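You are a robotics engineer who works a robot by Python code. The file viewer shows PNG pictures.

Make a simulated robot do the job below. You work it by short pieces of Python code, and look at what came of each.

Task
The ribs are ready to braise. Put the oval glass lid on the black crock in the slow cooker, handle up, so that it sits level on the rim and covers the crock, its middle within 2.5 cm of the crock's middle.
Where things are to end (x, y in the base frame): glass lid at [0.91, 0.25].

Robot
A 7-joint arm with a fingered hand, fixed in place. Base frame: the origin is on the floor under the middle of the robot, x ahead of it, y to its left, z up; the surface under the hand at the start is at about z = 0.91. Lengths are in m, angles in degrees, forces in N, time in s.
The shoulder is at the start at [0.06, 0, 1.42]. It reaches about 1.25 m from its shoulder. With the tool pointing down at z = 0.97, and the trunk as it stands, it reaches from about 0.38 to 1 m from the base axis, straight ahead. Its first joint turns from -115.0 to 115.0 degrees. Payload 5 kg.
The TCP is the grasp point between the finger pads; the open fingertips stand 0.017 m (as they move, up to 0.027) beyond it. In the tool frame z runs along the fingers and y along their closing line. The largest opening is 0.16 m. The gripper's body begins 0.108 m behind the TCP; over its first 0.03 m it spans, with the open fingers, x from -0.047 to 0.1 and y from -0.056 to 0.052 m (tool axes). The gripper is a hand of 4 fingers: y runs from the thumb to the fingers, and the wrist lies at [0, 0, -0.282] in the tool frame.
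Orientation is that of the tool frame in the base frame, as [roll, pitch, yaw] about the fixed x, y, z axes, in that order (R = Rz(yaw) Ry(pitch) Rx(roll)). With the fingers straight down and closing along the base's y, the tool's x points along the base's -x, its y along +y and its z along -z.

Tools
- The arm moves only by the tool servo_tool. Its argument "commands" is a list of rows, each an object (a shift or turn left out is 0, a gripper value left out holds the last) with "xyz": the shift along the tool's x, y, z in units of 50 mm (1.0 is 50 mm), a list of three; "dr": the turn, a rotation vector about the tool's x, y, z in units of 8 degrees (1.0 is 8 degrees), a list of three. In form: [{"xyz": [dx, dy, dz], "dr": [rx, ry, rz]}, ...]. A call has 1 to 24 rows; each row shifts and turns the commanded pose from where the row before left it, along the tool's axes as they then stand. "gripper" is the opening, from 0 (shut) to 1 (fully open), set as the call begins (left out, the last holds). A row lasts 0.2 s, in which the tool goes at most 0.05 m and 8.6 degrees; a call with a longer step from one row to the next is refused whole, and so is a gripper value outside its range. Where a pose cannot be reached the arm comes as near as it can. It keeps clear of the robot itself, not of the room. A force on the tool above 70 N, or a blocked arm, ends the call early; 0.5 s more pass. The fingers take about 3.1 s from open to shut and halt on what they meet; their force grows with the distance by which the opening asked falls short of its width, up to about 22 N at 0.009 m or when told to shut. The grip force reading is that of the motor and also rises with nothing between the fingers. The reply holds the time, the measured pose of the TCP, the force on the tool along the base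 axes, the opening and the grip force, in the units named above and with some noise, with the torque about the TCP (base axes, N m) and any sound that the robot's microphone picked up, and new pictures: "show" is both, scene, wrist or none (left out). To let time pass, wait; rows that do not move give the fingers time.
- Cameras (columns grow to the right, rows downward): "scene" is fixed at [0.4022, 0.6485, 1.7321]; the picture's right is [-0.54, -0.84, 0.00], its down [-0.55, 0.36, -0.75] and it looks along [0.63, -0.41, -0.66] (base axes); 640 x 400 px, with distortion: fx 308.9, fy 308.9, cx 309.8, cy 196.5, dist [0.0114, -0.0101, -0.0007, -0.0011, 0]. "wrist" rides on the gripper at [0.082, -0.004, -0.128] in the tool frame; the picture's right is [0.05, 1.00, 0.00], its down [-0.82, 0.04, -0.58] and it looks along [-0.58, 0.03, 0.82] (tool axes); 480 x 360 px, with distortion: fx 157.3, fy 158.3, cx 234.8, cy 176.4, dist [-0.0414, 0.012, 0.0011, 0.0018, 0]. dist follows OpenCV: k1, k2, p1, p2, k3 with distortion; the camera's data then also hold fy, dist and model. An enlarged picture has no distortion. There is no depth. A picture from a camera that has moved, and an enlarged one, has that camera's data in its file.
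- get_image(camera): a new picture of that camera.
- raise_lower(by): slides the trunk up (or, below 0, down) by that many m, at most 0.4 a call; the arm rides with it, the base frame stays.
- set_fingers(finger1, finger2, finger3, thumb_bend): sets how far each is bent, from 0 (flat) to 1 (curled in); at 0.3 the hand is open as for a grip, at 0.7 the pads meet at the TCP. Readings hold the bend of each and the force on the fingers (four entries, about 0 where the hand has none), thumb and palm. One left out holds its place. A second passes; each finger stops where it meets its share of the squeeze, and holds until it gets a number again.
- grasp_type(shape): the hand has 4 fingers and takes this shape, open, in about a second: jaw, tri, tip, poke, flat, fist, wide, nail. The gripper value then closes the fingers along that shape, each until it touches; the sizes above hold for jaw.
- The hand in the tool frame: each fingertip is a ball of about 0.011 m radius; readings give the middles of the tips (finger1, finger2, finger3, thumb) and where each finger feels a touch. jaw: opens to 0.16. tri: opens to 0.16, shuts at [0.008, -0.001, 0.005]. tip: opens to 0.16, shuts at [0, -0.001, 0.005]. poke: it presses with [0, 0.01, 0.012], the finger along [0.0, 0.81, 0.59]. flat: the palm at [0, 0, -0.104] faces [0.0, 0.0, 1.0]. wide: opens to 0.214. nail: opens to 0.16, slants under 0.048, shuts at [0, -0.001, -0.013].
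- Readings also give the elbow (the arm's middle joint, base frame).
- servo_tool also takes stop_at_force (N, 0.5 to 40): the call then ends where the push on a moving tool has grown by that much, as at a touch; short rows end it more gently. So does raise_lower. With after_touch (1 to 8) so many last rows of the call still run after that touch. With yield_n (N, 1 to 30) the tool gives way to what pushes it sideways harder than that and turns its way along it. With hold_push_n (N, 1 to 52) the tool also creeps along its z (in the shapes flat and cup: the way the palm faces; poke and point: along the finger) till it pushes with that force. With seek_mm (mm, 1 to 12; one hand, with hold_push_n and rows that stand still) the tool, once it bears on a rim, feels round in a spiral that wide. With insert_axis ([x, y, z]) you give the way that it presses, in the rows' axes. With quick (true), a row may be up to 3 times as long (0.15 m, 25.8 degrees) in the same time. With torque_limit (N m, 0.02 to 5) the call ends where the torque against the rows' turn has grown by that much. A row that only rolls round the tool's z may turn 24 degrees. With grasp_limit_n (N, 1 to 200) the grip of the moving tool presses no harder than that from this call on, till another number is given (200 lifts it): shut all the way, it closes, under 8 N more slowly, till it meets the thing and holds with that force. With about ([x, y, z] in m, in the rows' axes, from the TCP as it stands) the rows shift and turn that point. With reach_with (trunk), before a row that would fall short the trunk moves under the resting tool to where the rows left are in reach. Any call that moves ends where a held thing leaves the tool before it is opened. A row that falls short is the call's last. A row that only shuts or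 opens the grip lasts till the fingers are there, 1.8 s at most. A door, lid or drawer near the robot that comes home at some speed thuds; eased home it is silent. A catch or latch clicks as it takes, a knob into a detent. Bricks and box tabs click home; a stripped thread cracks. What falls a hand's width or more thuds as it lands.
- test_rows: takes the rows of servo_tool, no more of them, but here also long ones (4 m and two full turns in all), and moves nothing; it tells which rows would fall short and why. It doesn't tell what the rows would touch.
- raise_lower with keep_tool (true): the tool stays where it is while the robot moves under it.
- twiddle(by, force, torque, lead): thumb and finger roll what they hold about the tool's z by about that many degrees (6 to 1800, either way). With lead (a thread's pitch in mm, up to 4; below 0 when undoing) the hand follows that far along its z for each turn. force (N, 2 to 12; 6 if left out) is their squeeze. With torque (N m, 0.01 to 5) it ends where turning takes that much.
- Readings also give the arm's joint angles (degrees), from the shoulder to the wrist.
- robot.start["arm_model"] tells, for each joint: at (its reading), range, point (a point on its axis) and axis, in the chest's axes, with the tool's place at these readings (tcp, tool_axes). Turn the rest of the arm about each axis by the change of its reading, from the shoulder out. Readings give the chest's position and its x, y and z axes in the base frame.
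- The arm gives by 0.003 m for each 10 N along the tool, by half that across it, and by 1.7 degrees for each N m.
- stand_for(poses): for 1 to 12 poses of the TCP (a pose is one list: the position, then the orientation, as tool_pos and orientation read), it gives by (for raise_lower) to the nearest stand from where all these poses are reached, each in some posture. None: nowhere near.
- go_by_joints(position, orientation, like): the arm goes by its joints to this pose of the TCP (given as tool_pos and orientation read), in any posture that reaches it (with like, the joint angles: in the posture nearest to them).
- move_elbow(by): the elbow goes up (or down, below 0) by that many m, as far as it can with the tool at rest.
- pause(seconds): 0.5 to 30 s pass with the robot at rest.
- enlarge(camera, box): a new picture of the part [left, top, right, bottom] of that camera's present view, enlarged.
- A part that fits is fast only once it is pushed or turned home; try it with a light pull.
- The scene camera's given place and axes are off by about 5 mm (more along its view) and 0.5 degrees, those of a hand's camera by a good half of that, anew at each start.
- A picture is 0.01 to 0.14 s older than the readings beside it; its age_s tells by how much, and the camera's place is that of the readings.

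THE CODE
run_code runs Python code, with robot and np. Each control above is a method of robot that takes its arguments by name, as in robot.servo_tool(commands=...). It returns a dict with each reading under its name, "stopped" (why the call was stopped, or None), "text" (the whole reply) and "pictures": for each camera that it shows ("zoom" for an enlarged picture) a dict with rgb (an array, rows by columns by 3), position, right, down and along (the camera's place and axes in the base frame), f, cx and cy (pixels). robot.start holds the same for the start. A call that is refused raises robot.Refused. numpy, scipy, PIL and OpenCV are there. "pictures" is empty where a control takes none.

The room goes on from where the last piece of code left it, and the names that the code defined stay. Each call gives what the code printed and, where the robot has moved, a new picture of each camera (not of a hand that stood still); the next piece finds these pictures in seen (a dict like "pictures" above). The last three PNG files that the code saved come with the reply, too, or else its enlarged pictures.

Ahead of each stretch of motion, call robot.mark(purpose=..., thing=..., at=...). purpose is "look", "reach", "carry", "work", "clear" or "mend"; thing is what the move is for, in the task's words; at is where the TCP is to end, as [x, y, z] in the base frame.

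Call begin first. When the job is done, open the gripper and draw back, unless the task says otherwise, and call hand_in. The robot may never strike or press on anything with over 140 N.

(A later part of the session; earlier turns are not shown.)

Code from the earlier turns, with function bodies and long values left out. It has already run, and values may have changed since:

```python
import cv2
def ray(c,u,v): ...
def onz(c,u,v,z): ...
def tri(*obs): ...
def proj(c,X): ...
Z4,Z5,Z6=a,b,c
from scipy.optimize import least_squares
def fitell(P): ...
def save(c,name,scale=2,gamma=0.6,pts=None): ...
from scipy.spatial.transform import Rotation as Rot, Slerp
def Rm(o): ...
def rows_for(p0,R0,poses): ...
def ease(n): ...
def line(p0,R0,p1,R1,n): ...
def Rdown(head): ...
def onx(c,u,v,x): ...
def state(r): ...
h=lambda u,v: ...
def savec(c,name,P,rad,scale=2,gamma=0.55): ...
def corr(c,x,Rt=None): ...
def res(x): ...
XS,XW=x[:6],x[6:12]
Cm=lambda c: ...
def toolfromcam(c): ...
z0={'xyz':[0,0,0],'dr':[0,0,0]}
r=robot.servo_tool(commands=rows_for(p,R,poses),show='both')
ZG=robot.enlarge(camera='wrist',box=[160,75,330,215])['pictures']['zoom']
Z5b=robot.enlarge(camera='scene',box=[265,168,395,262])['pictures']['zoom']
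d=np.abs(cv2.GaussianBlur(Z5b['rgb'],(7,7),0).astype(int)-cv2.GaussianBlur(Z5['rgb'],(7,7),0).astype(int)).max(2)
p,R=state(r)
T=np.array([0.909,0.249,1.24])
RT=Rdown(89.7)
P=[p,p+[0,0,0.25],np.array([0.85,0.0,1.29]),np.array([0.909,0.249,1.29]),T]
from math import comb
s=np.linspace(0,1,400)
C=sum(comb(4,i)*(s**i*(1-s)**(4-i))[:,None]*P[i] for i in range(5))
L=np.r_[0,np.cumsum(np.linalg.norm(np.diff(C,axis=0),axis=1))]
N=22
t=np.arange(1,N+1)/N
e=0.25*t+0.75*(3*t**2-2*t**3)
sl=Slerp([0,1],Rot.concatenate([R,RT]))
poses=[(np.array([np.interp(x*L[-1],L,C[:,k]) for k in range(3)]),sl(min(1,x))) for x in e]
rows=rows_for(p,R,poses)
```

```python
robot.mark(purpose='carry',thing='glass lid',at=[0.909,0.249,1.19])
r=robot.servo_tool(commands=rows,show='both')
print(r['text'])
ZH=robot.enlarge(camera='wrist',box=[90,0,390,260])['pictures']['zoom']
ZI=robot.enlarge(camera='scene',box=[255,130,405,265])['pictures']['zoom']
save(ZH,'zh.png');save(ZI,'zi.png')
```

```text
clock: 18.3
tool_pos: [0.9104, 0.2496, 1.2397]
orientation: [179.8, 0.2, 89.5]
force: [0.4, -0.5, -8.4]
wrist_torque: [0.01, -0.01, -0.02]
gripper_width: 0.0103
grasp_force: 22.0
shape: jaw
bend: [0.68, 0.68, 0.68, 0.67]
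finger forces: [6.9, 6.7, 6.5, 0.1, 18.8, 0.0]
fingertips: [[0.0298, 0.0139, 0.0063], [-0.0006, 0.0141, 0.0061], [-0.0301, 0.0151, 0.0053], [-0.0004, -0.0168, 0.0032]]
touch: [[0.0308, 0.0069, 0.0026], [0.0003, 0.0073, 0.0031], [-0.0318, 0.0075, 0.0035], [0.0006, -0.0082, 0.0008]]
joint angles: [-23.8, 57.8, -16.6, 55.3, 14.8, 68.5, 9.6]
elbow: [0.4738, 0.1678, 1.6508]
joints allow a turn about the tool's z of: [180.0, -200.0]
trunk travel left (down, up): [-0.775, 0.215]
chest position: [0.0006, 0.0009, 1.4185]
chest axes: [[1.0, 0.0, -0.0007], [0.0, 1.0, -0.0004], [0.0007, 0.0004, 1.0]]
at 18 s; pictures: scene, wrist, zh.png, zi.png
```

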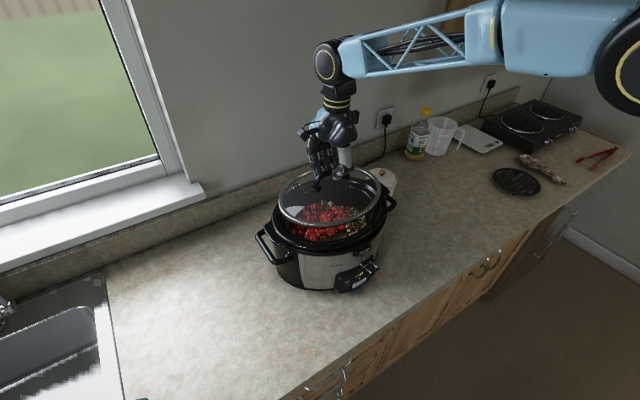

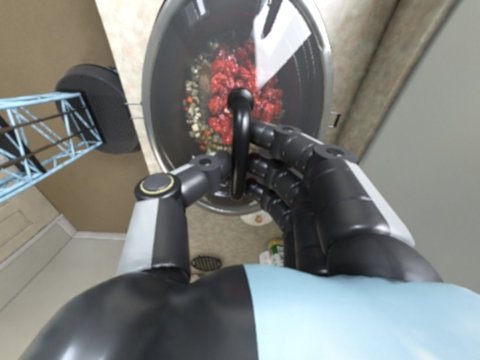

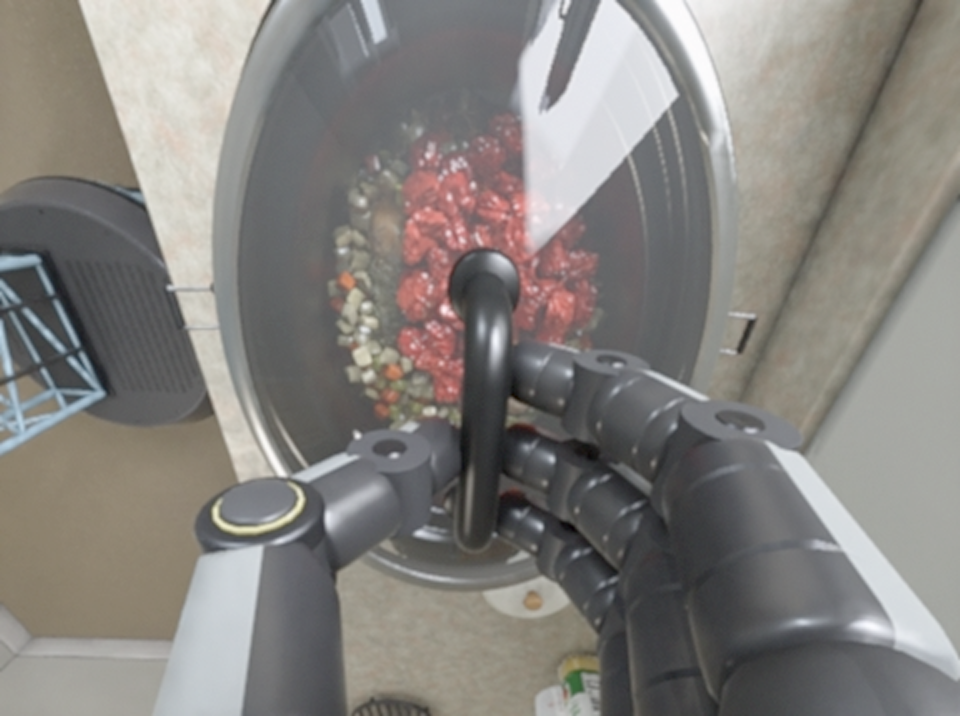

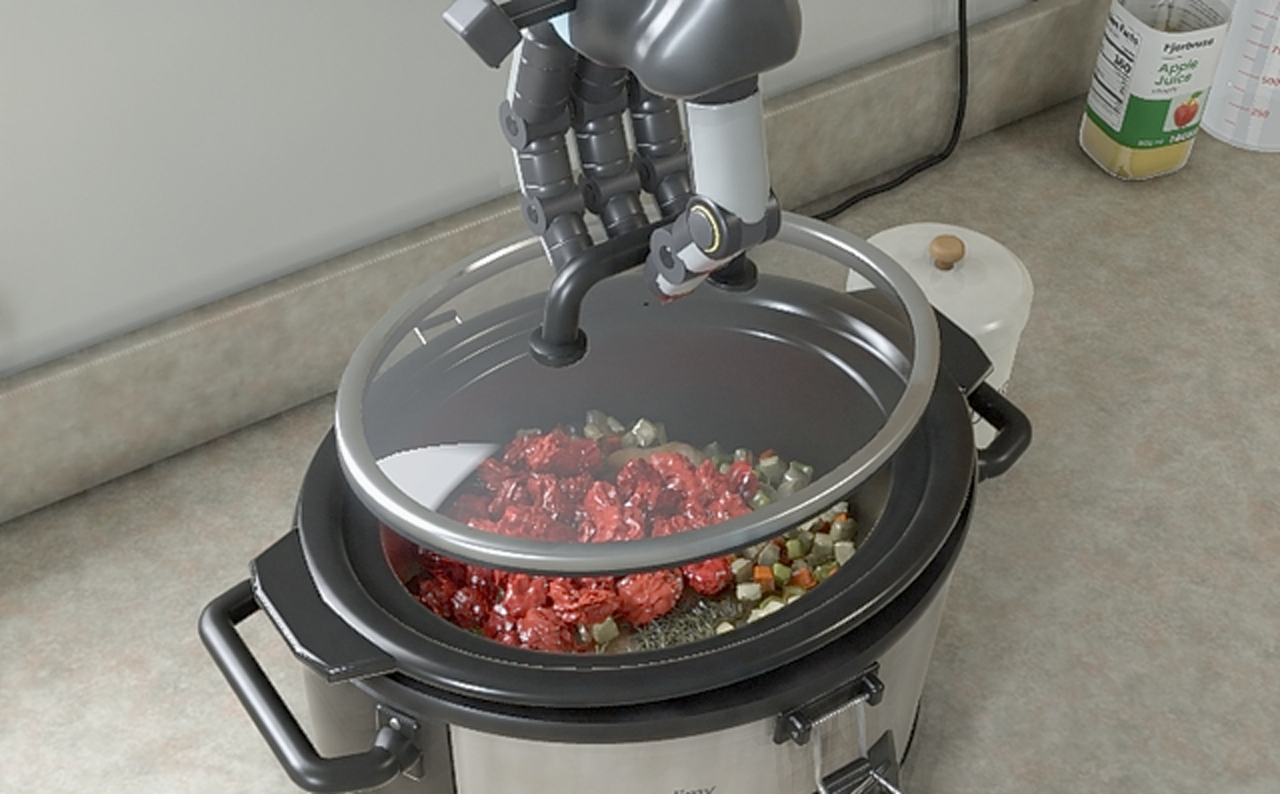

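```python
p,R=state(r)
wh=corr(ZH,XW,R);si=corr(ZI,XS);s5=corr(Z5,XS)
print('latch',tri((wh,*h(754,317)),(s5,*h(319,150))),tri((wh,*h(740,351)),(s5,*h(376,128))))
print('carrots',tri((wh,*h(394,372)),(s5,*h(818,507))),tri((wh,*h(382,411)),(s5,*h(875,508))))
print('jar knob',tri((wh,*h(533,600)),(s5,*h(1081,38))))
print('feet',onz(si,*h(558,345),p[2]-0.0373),onz(si,*h(730,272),p[2]-0.0373),onz(wh,*h(484,285),p[2]-0.0373))
def ell(cx,cy,a,b,t,z,n=120):
    s=np.linspace(0,2*np.pi,n);t=np.radians(t)
    return np.stack([cx+a*np.cos(s)*np.cos(t)-b*np.sin(s)*np.sin(t),cy+a*np.cos(s)*np.sin(t)+b*np.sin(s)*np.cos(t),z+0*s],1)
LI=[(335,420),(345,370),(385,317),(440,275),(500,248),(790,212),(850,232),(905,270),(935,315),(940,355),(925,410),(890,460),(840,500),(770,535),(690,560),(600,571),(520,567),(440,547),(380,510),(347,467)]
LH=[(213,260),(217,170),(235,85),(262,25),(690,5),(720,80),(735,180),(735,270),(722,350),(225,370),(250,440),(280,480),(380,572),(430,586),(480,590),(530,581)]
for dz in (0.066,0.070,0.074):
    print(dz,fitell([onz(si,*h(*q),p[2]-dz) for q in LI]),fitell([onz(wh,*h(*q),p[2]-dz) for q in LH]))
E=np.vstack([ell(0.909,0.2477,0.1793,0.1401,90,1.11),ell(0.9083,0.249,0.1352,0.1068,90,1.10)])
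save(ZH,'zh.png',pts=proj(wh,E),gamma=0.5);save(Z5,'z5.png',pts=proj(s5,E))
ZJ=robot.enlarge(camera='wrist',box=[270,0,370,150])['pictures']['zoom']
save(ZJ,'zj.png',pts=proj(corr(ZJ,XW,R),E),gamma=0.5)
```

```text
latch (array([1.1039, 0.2668, 1.0664]), [0.00046810090807562256, 0.00046810090807560803]) (array([1.1005, 0.2437, 1.0703]), [0.0017553680317220907, 0.001755368031722274])
carrots (array([0.8527, 0.2117, 1.055 ]), [0.0009446038902420064, 0.000944603890242085]) (array([0.8431, 0.1858, 1.0536]), [0.006245822790399895, 0.006245822790399873])
jar knob (array([ 0.9933, -0.0372,  1.0659]), [0.0029821327118354146, 0.002982132711835139])
feet [0.9145 0.2966 1.2024] [0.9154 0.1985 1.2024] [0.9108 0.301  1.2024]
0.066 [ 0.9072  0.2515  0.1532  0.1174 91.7001] [ 0.9091  0.2526  0.1491  0.1161 89.6978]
0.07 [ 0.9109  0.2487  0.1543  0.1182 91.7001] [ 0.9092  0.2511  0.1521  0.1185 89.6978]
0.074 [ 0.9145  0.2458  0.1554  0.1191 91.7001] [ 0.9093  0.2495  0.1552  0.1209 89.6978]
at 18 s; pictures: zh.png, z5.png, zj.png
```

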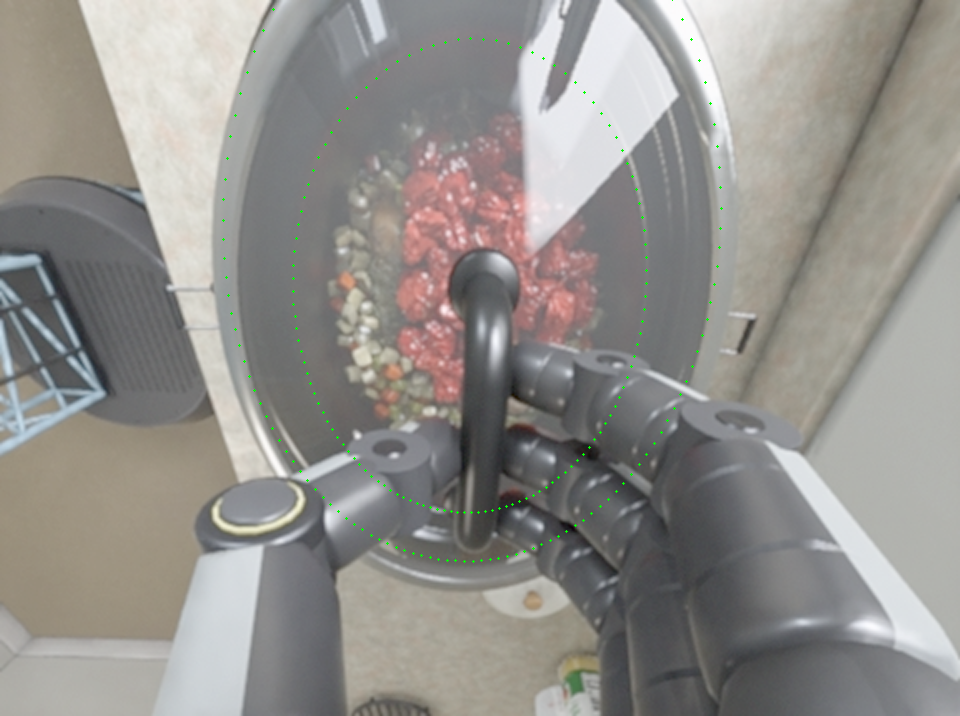

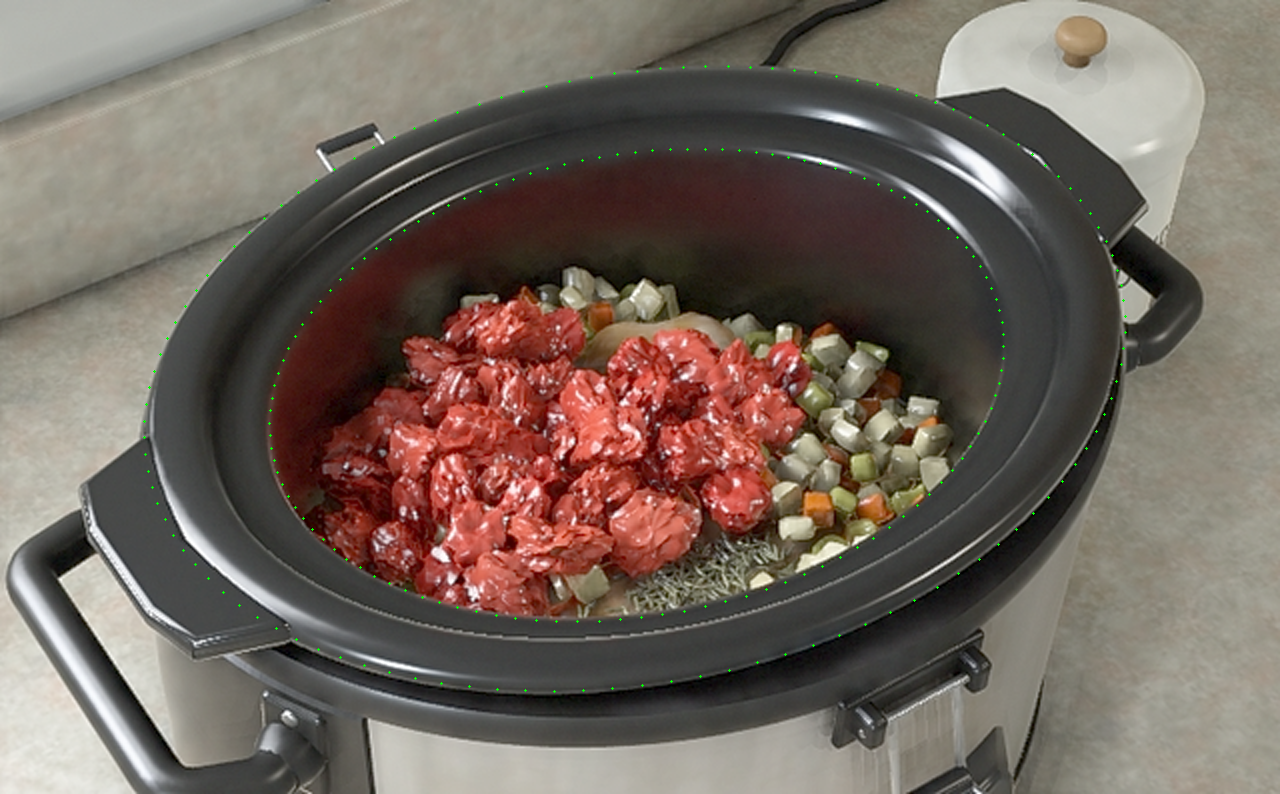

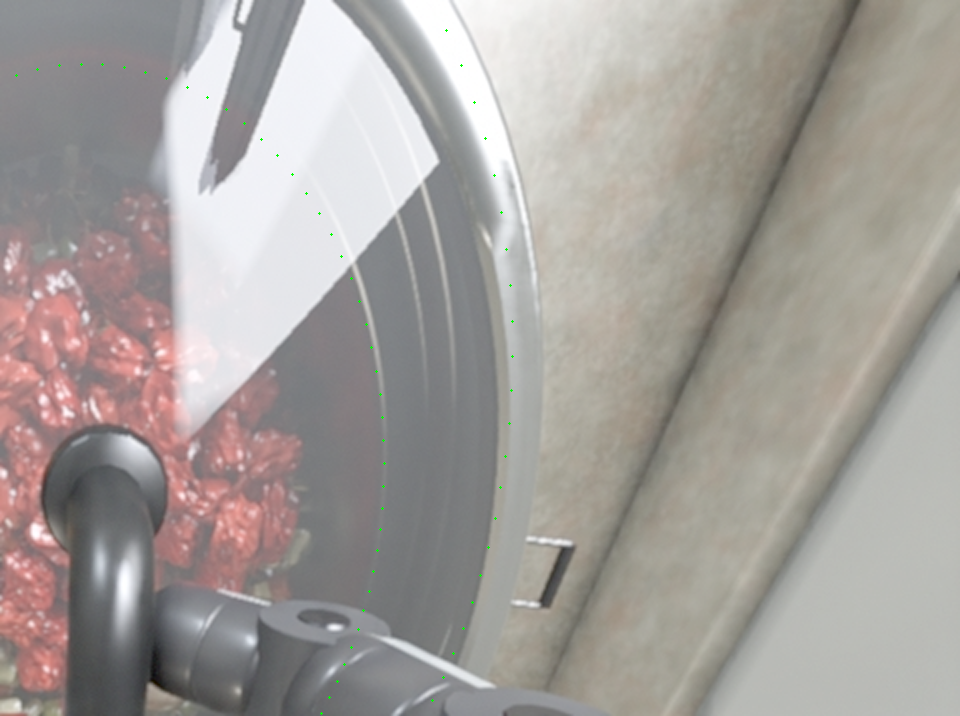

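```python
p,R=state(r)
Tq=np.array([0.9097,0.249,1.168]);RT=Rdown(89.7)
sl=Slerp([0,1],Rot.concatenate([R,RT]))
N=15
poses=[]
for i in range(1,N+1):
    a=min(1,i/5);q=p+(Tq-p)*[a,a,i/N];poses.append((q,sl(a)))
robot.mark(purpose='carry',thing='glass lid',at=[0.9097,0.249,1.181])
r=robot.servo_tool(commands=rows_for(p,R,poses),stop_at_force=7,show='both')
print(r['text'])
ZH=robot.enlarge(camera='wrist',box=[90,0,390,260])['pictures']['zoom']
ZI=robot.enlarge(camera='scene',box=[265,160,395,262])['pictures']['zoom']
save(ZH,'zh.png');save(ZI,'zi.png')
```

```text
clock: 21.7
tool_pos: [0.9093, 0.2489, 1.1827]
orientation: [-179.8, -0.1, 90.0]
force: [-1.0, -0.8, -8.2]
wrist_torque: [0.02, -0.07, -0.04]
gripper_width: 0.0086
grasp_force: 21.4
shape: jaw
bend: [0.7, 0.7, 0.7, 0.68]
finger forces: [4.8, 4.6, 4.6, 0.0, 15.8, 0.0]
fingertips: [[0.0298, 0.0109, 0.0049], [0.0001, 0.0107, 0.0059], [-0.03, 0.0115, 0.0051], [-0.0001, -0.0143, 0.0032]]
touch: [[0.0314, 0.0072, 0.0035], [-0.0005, 0.0072, 0.0021], [-0.0318, 0.0069, 0.0034], [0.0003, -0.0084, 0.001]]
joint angles: [-23.3, 60.6, -15.4, 56.8, 15.1, 64.4, 8.8]
elbow: [0.4827, 0.1688, 1.6272]
joints allow a turn about the tool's z of: [180.0, -200.0]
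trunk travel left (down, up): [-0.775, 0.215]
chest position: [0.0004, 0.0009, 1.4184]
chest axes: [[1.0, 0.0, -0.0005], [0.0, 1.0, -0.0004], [0.0005, 0.0004, 1.0]]
stopped in row 14: the force on the tool changed by as much as was asked; the commanded pose now lies on the row's line, as far along as the tool got
at 22 s; pictures: scene, wrist, zh.png, zi.png
```

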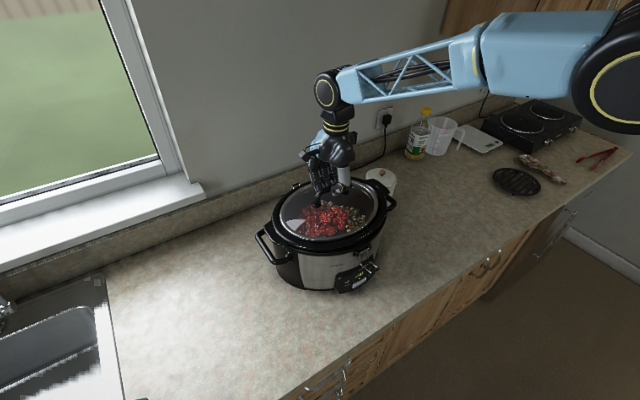

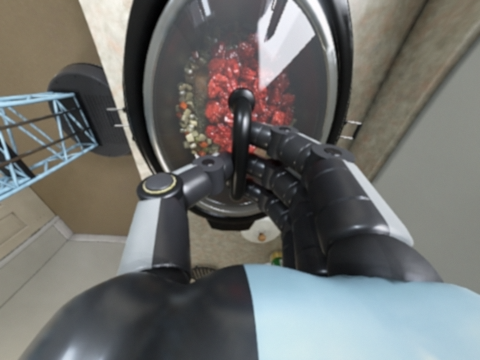

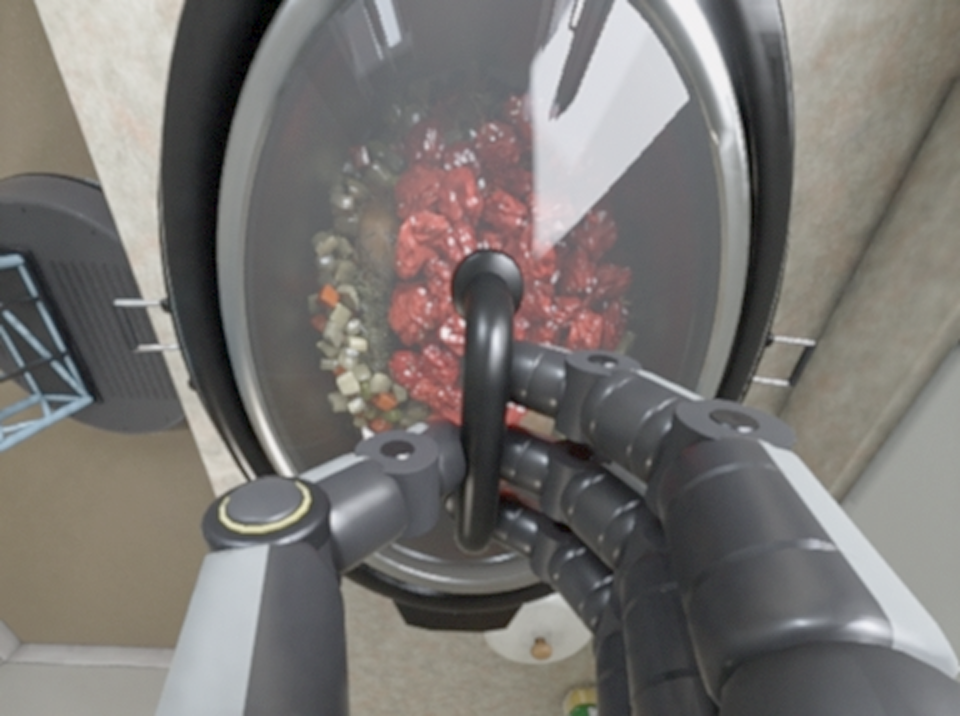

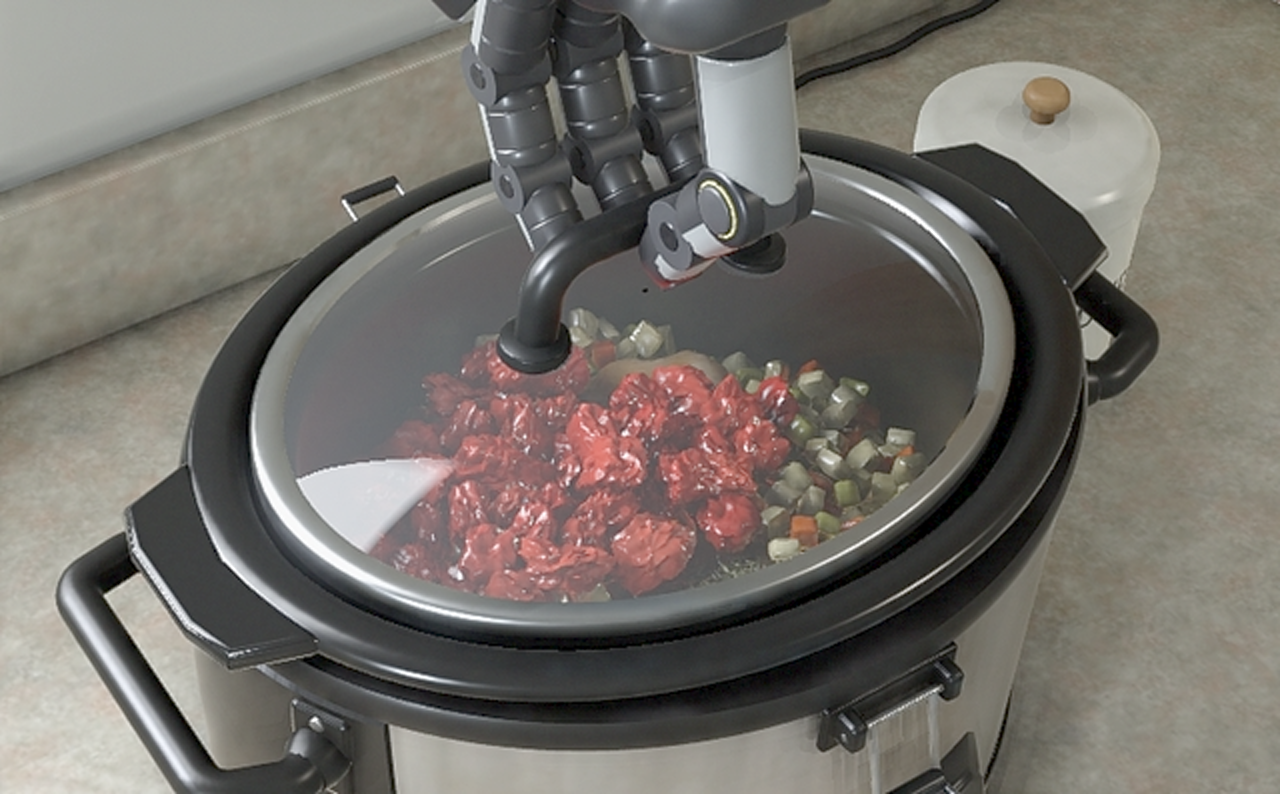

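```python
robot.mark(purpose='carry',thing='glass lid',at=[0.9093,0.2489,1.179])
r=robot.servo_tool(commands=[{'xyz':[0,0,0.002/0.05],'dr':[0,0,0]}]*2,show='both')
print(r['text'])
ZI=robot.enlarge(camera='scene',box=[265,160,395,262])['pictures']['zoom']
save(ZI,'zi.png')
```

```text
clock: 22.5
tool_pos: [0.9077, 0.2482, 1.1803]
orientation: [-179.8, -0.1, 90.2]
force: [-1.5, 0.3, -7.0]
wrist_torque: [0.03, -0.04, 0.03]
gripper_width: 0.0064
grasp_force: 22.0
shape: jaw
bend: [0.71, 0.71, 0.7, 0.69]
finger forces: [3.9, 3.8, 4.3, 0.1, 13.8, 0.0]
fingertips: [[0.0292, 0.0098, 0.0048], [-0.0005, 0.0098, 0.0044], [-0.0301, 0.0106, 0.0046], [-0.0004, -0.012, 0.0027]]
touch: [[0.032, 0.0064, 0.002], [0.0, 0.0062, 0.0012], [-0.0325, 0.0069, 0.0018], [-0.0003, -0.0062, -0.0013]]
joint angles: [-23.3, 60.7, -15.4, 57.1, 15.1, 64.0, 8.7]
elbow: [0.481, 0.1703, 1.6255]
joints allow a turn about the tool's z of: [180.0, -200.0]
trunk travel left (down, up): [-0.775, 0.215]
chest position: [0.0004, 0.0009, 1.4185]
chest axes: [[1.0, 0.0001, -0.0005], [-0.0001, 1.0, -0.0004], [0.0005, 0.0004, 1.0]]
at 22 s; pictures: scene, wrist, zi.png
```

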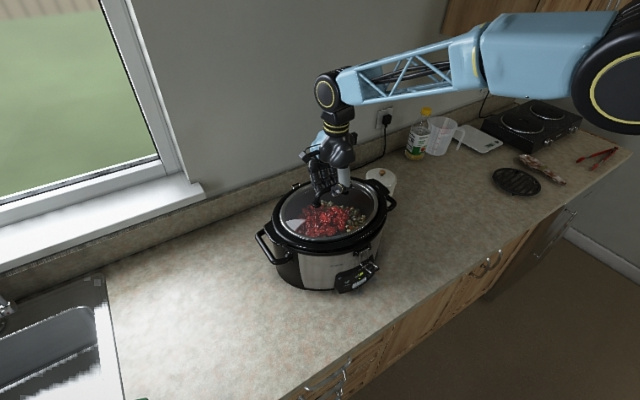

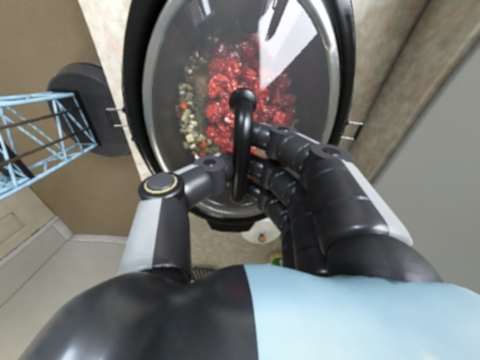

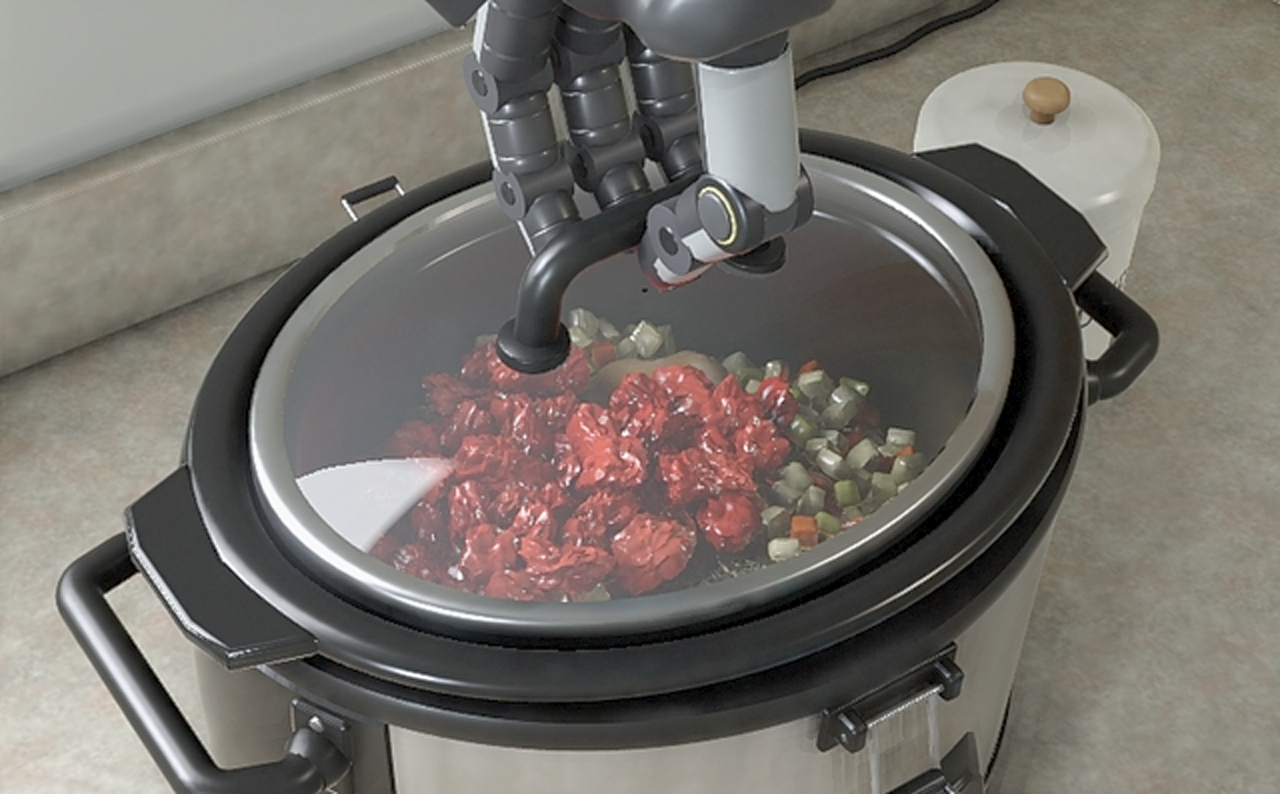

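```python
robot.mark(purpose='clear',thing='glass lid',at=[0.80,0.18,1.36])
r=robot.servo_tool(commands=[z0],gripper=0.35)
print(r['text'])
if r['gripper_width']>0.04 and max(r['finger forces'])<1:
    p,R=state(r)
    Tq=np.array([0.80,0.18,1.36])
    P=[p,p+[0,0,0.14],Tq]
    t=np.arange(1,11)/10;e=0.3*t+0.7*(3*t**2-2*t**3)
    poses=[((1-x)**2*P[0]+2*x*(1-x)*P[1]+x*x*P[2],R) for x in e]
    r=robot.servo_tool(commands=rows_for(p,R,poses),gripper=1.0,show='both')
    print(r['text'])
    ZI=robot.enlarge(camera='scene',box=[265,160,395,262])['pictures']['zoom']
    ZH=robot.enlarge(camera='wrist',box=[200,0,440,190])['pictures']['zoom']
    save(ZI,'zi.png');save(ZH,'zh.png')
```

```text
clock: 24.7
tool_pos: [0.9077, 0.2482, 1.1803]
orientation: [-179.8, -0.1, 90.2]
force: [-0.6, 0.4, 0.2]
mean force: [-0.4, 0.1, -1.74]
wrist_torque: [0.03, -0.04, -0.01]
gripper_width: 0.0554
grasp_force: 0.0
shape: jaw
bend: [0.56, 0.56, 0.56, 0.56]
finger forces: [0.0, 0.0, 0.1, 0.0, 0.1, 0.1]
fingertips: [[0.0299, 0.0386, 0.0064], [0.0005, 0.0384, 0.0059], [-0.0302, 0.0388, 0.0065], [0.0002, -0.0404, 0.0034]]
joint angles: [-23.3, 60.8, -15.3, 57.0, 15.1, 64.1, 8.7]
elbow: [0.4819, 0.1697, 1.626]
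joints allow a turn about the tool's z of: [180.0, -200.0]
trunk travel left (down, up): [-0.775, 0.215]
chest position: [0.0002, -0.0003, 1.4196]
chest axes: [[1.0, 0.0, -0.0001], [0.0, 1.0, -0.0002], [0.0001, 0.0002, 1.0]]
clock: 27.2
tool_pos: [0.8005, 0.1819, 1.3571]
orientation: [-179.9, -0.2, 90.2]
force: [0.1, 0.3, 0.1]
wrist_torque: [-0.02, -0.03, 0.02]
gripper_width: 0.1594
grasp_force: 0.1
shape: jaw
bend: [0.3, 0.3, 0.3, 0.3]
finger forces: [0.0, 0.0, 0.1, 0.0, 0.1, 0.0]
fingertips: [[0.0297, 0.0909, 0.0075], [-0.0002, 0.0909, 0.0081], [-0.0301, 0.0908, 0.0054], [0.0002, -0.093, 0.0047]]
joint angles: [-24.3, 36.9, -16.7, 79.4, 11.2, 65.3, 5.9]
elbow: [0.3685, 0.1271, 1.7921]
joints allow a turn about the tool's z of: [190.0, -220.0]
trunk travel left (down, up): [-0.775, 0.215]
chest position: [0.0003, -0.0003, 1.4196]
chest axes: [[1.0, 0.0, -0.0001], [0.0, 1.0, -0.0002], [0.0001, 0.0002, 1.0]]
at 27 s; pictures: scene, wrist, zi.png, zh.png
```

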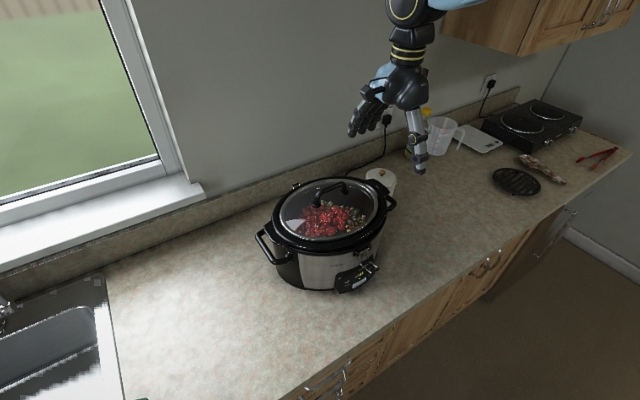

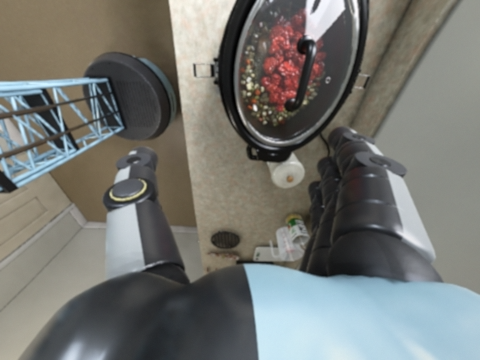

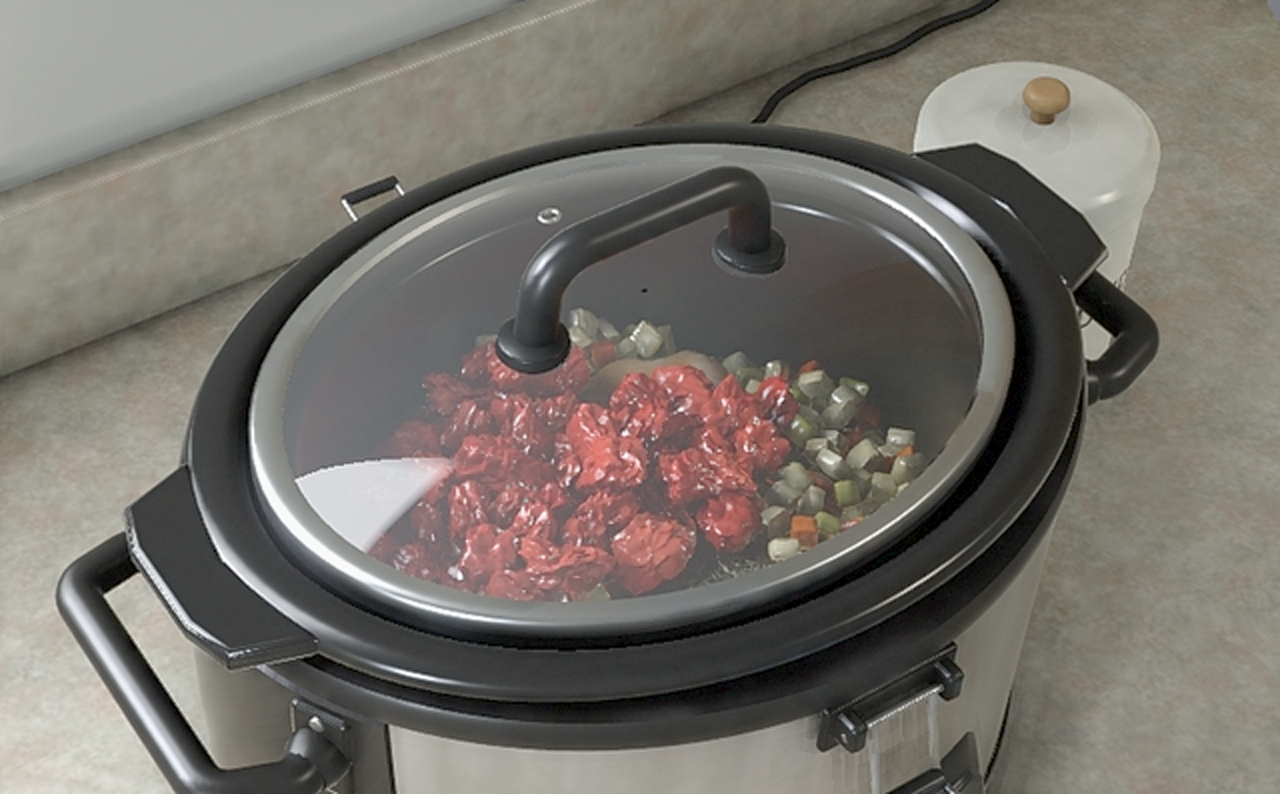

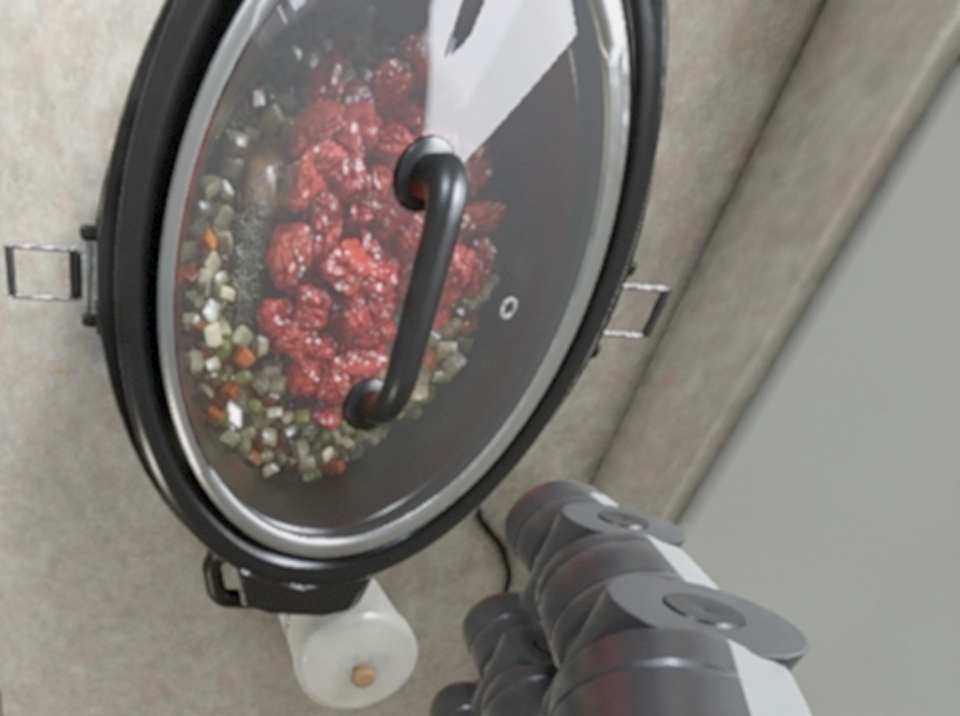

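```python
p,R=state(r);wh=corr(ZH,XW,R);si=corr(ZI,XS)
a,ea=tri((si,*h(533,345)),(wh,*h(425,174)));b,eb=tri((si,*h(749,248)),(wh,*h(368,403)));v,ev=tri((si,*h(549,215)),(wh,*h(509,308)))
print(a,ea,b,eb,v,ev,'mid',(a+b)/2,'heading',np.degrees(np.arctan2(*(a-b)[[1,0]])))
LS=[(249,430),(260,370),(300,310),(360,250),(430,205),(520,168),(620,147),(720,143),(820,155),(900,184),(965,228),(1003,285),(1014,345),(1003,410),(965,480),(900,540),(820,585),(720,620),(600,638),(500,635),(400,614),(320,570),(270,505)]
LW=[(243,3),(205,70),(175,160),(159,260),(159,350),(175,440),(205,505),(260,547),(320,559),(380,545),(450,505),(520,428),(575,335),(615,225),(632,120),(630,30)]
def res(x):
    c=x[:3];Q=Rot.from_euler('xyz',[x[3],x[4],0],degrees=True);nn=Q.apply([0,0,1]);e=[]
    for cam,pts in((si,LS),(wh,LW)):
        for q in pts:
            o,d=ray(cam,*h(*q));X=o+d*((c-o)@nn)/(d@nn);l=Rot.from_euler('z',-x[5],degrees=True).apply(Q.inv().apply(X-c))
            e.append((np.hypot(l[0]/x[6],l[1]/x[7])-1)*0.135)
    return e
so=least_squares(res,[0.91,0.25,1.115,0,0,90,0.152,0.118]);print(so.x,np.std(so.fun))
```

```text
[0.9084 0.2995 1.1518] [0.00022057628295612752, 0.00022057628295616086] [0.9068 0.2054 1.1544] [0.00019746475900305266, 0.0001974647590031121] [0.9688 0.2519 1.1471] [2.6883890287733e-05, 2.6883890287789904e-05] mid [0.9076 0.2524 1.1531] heading 89.06639695669912
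[ 0.9058  0.2518  1.1193 -0.4029 -3.0841 88.396   0.1518  0.1156] 0.0009373220960092774
at 27 s; pictures: none, as the robot has not moved
```

Request:
hand_in()

```text
Handed in.
```

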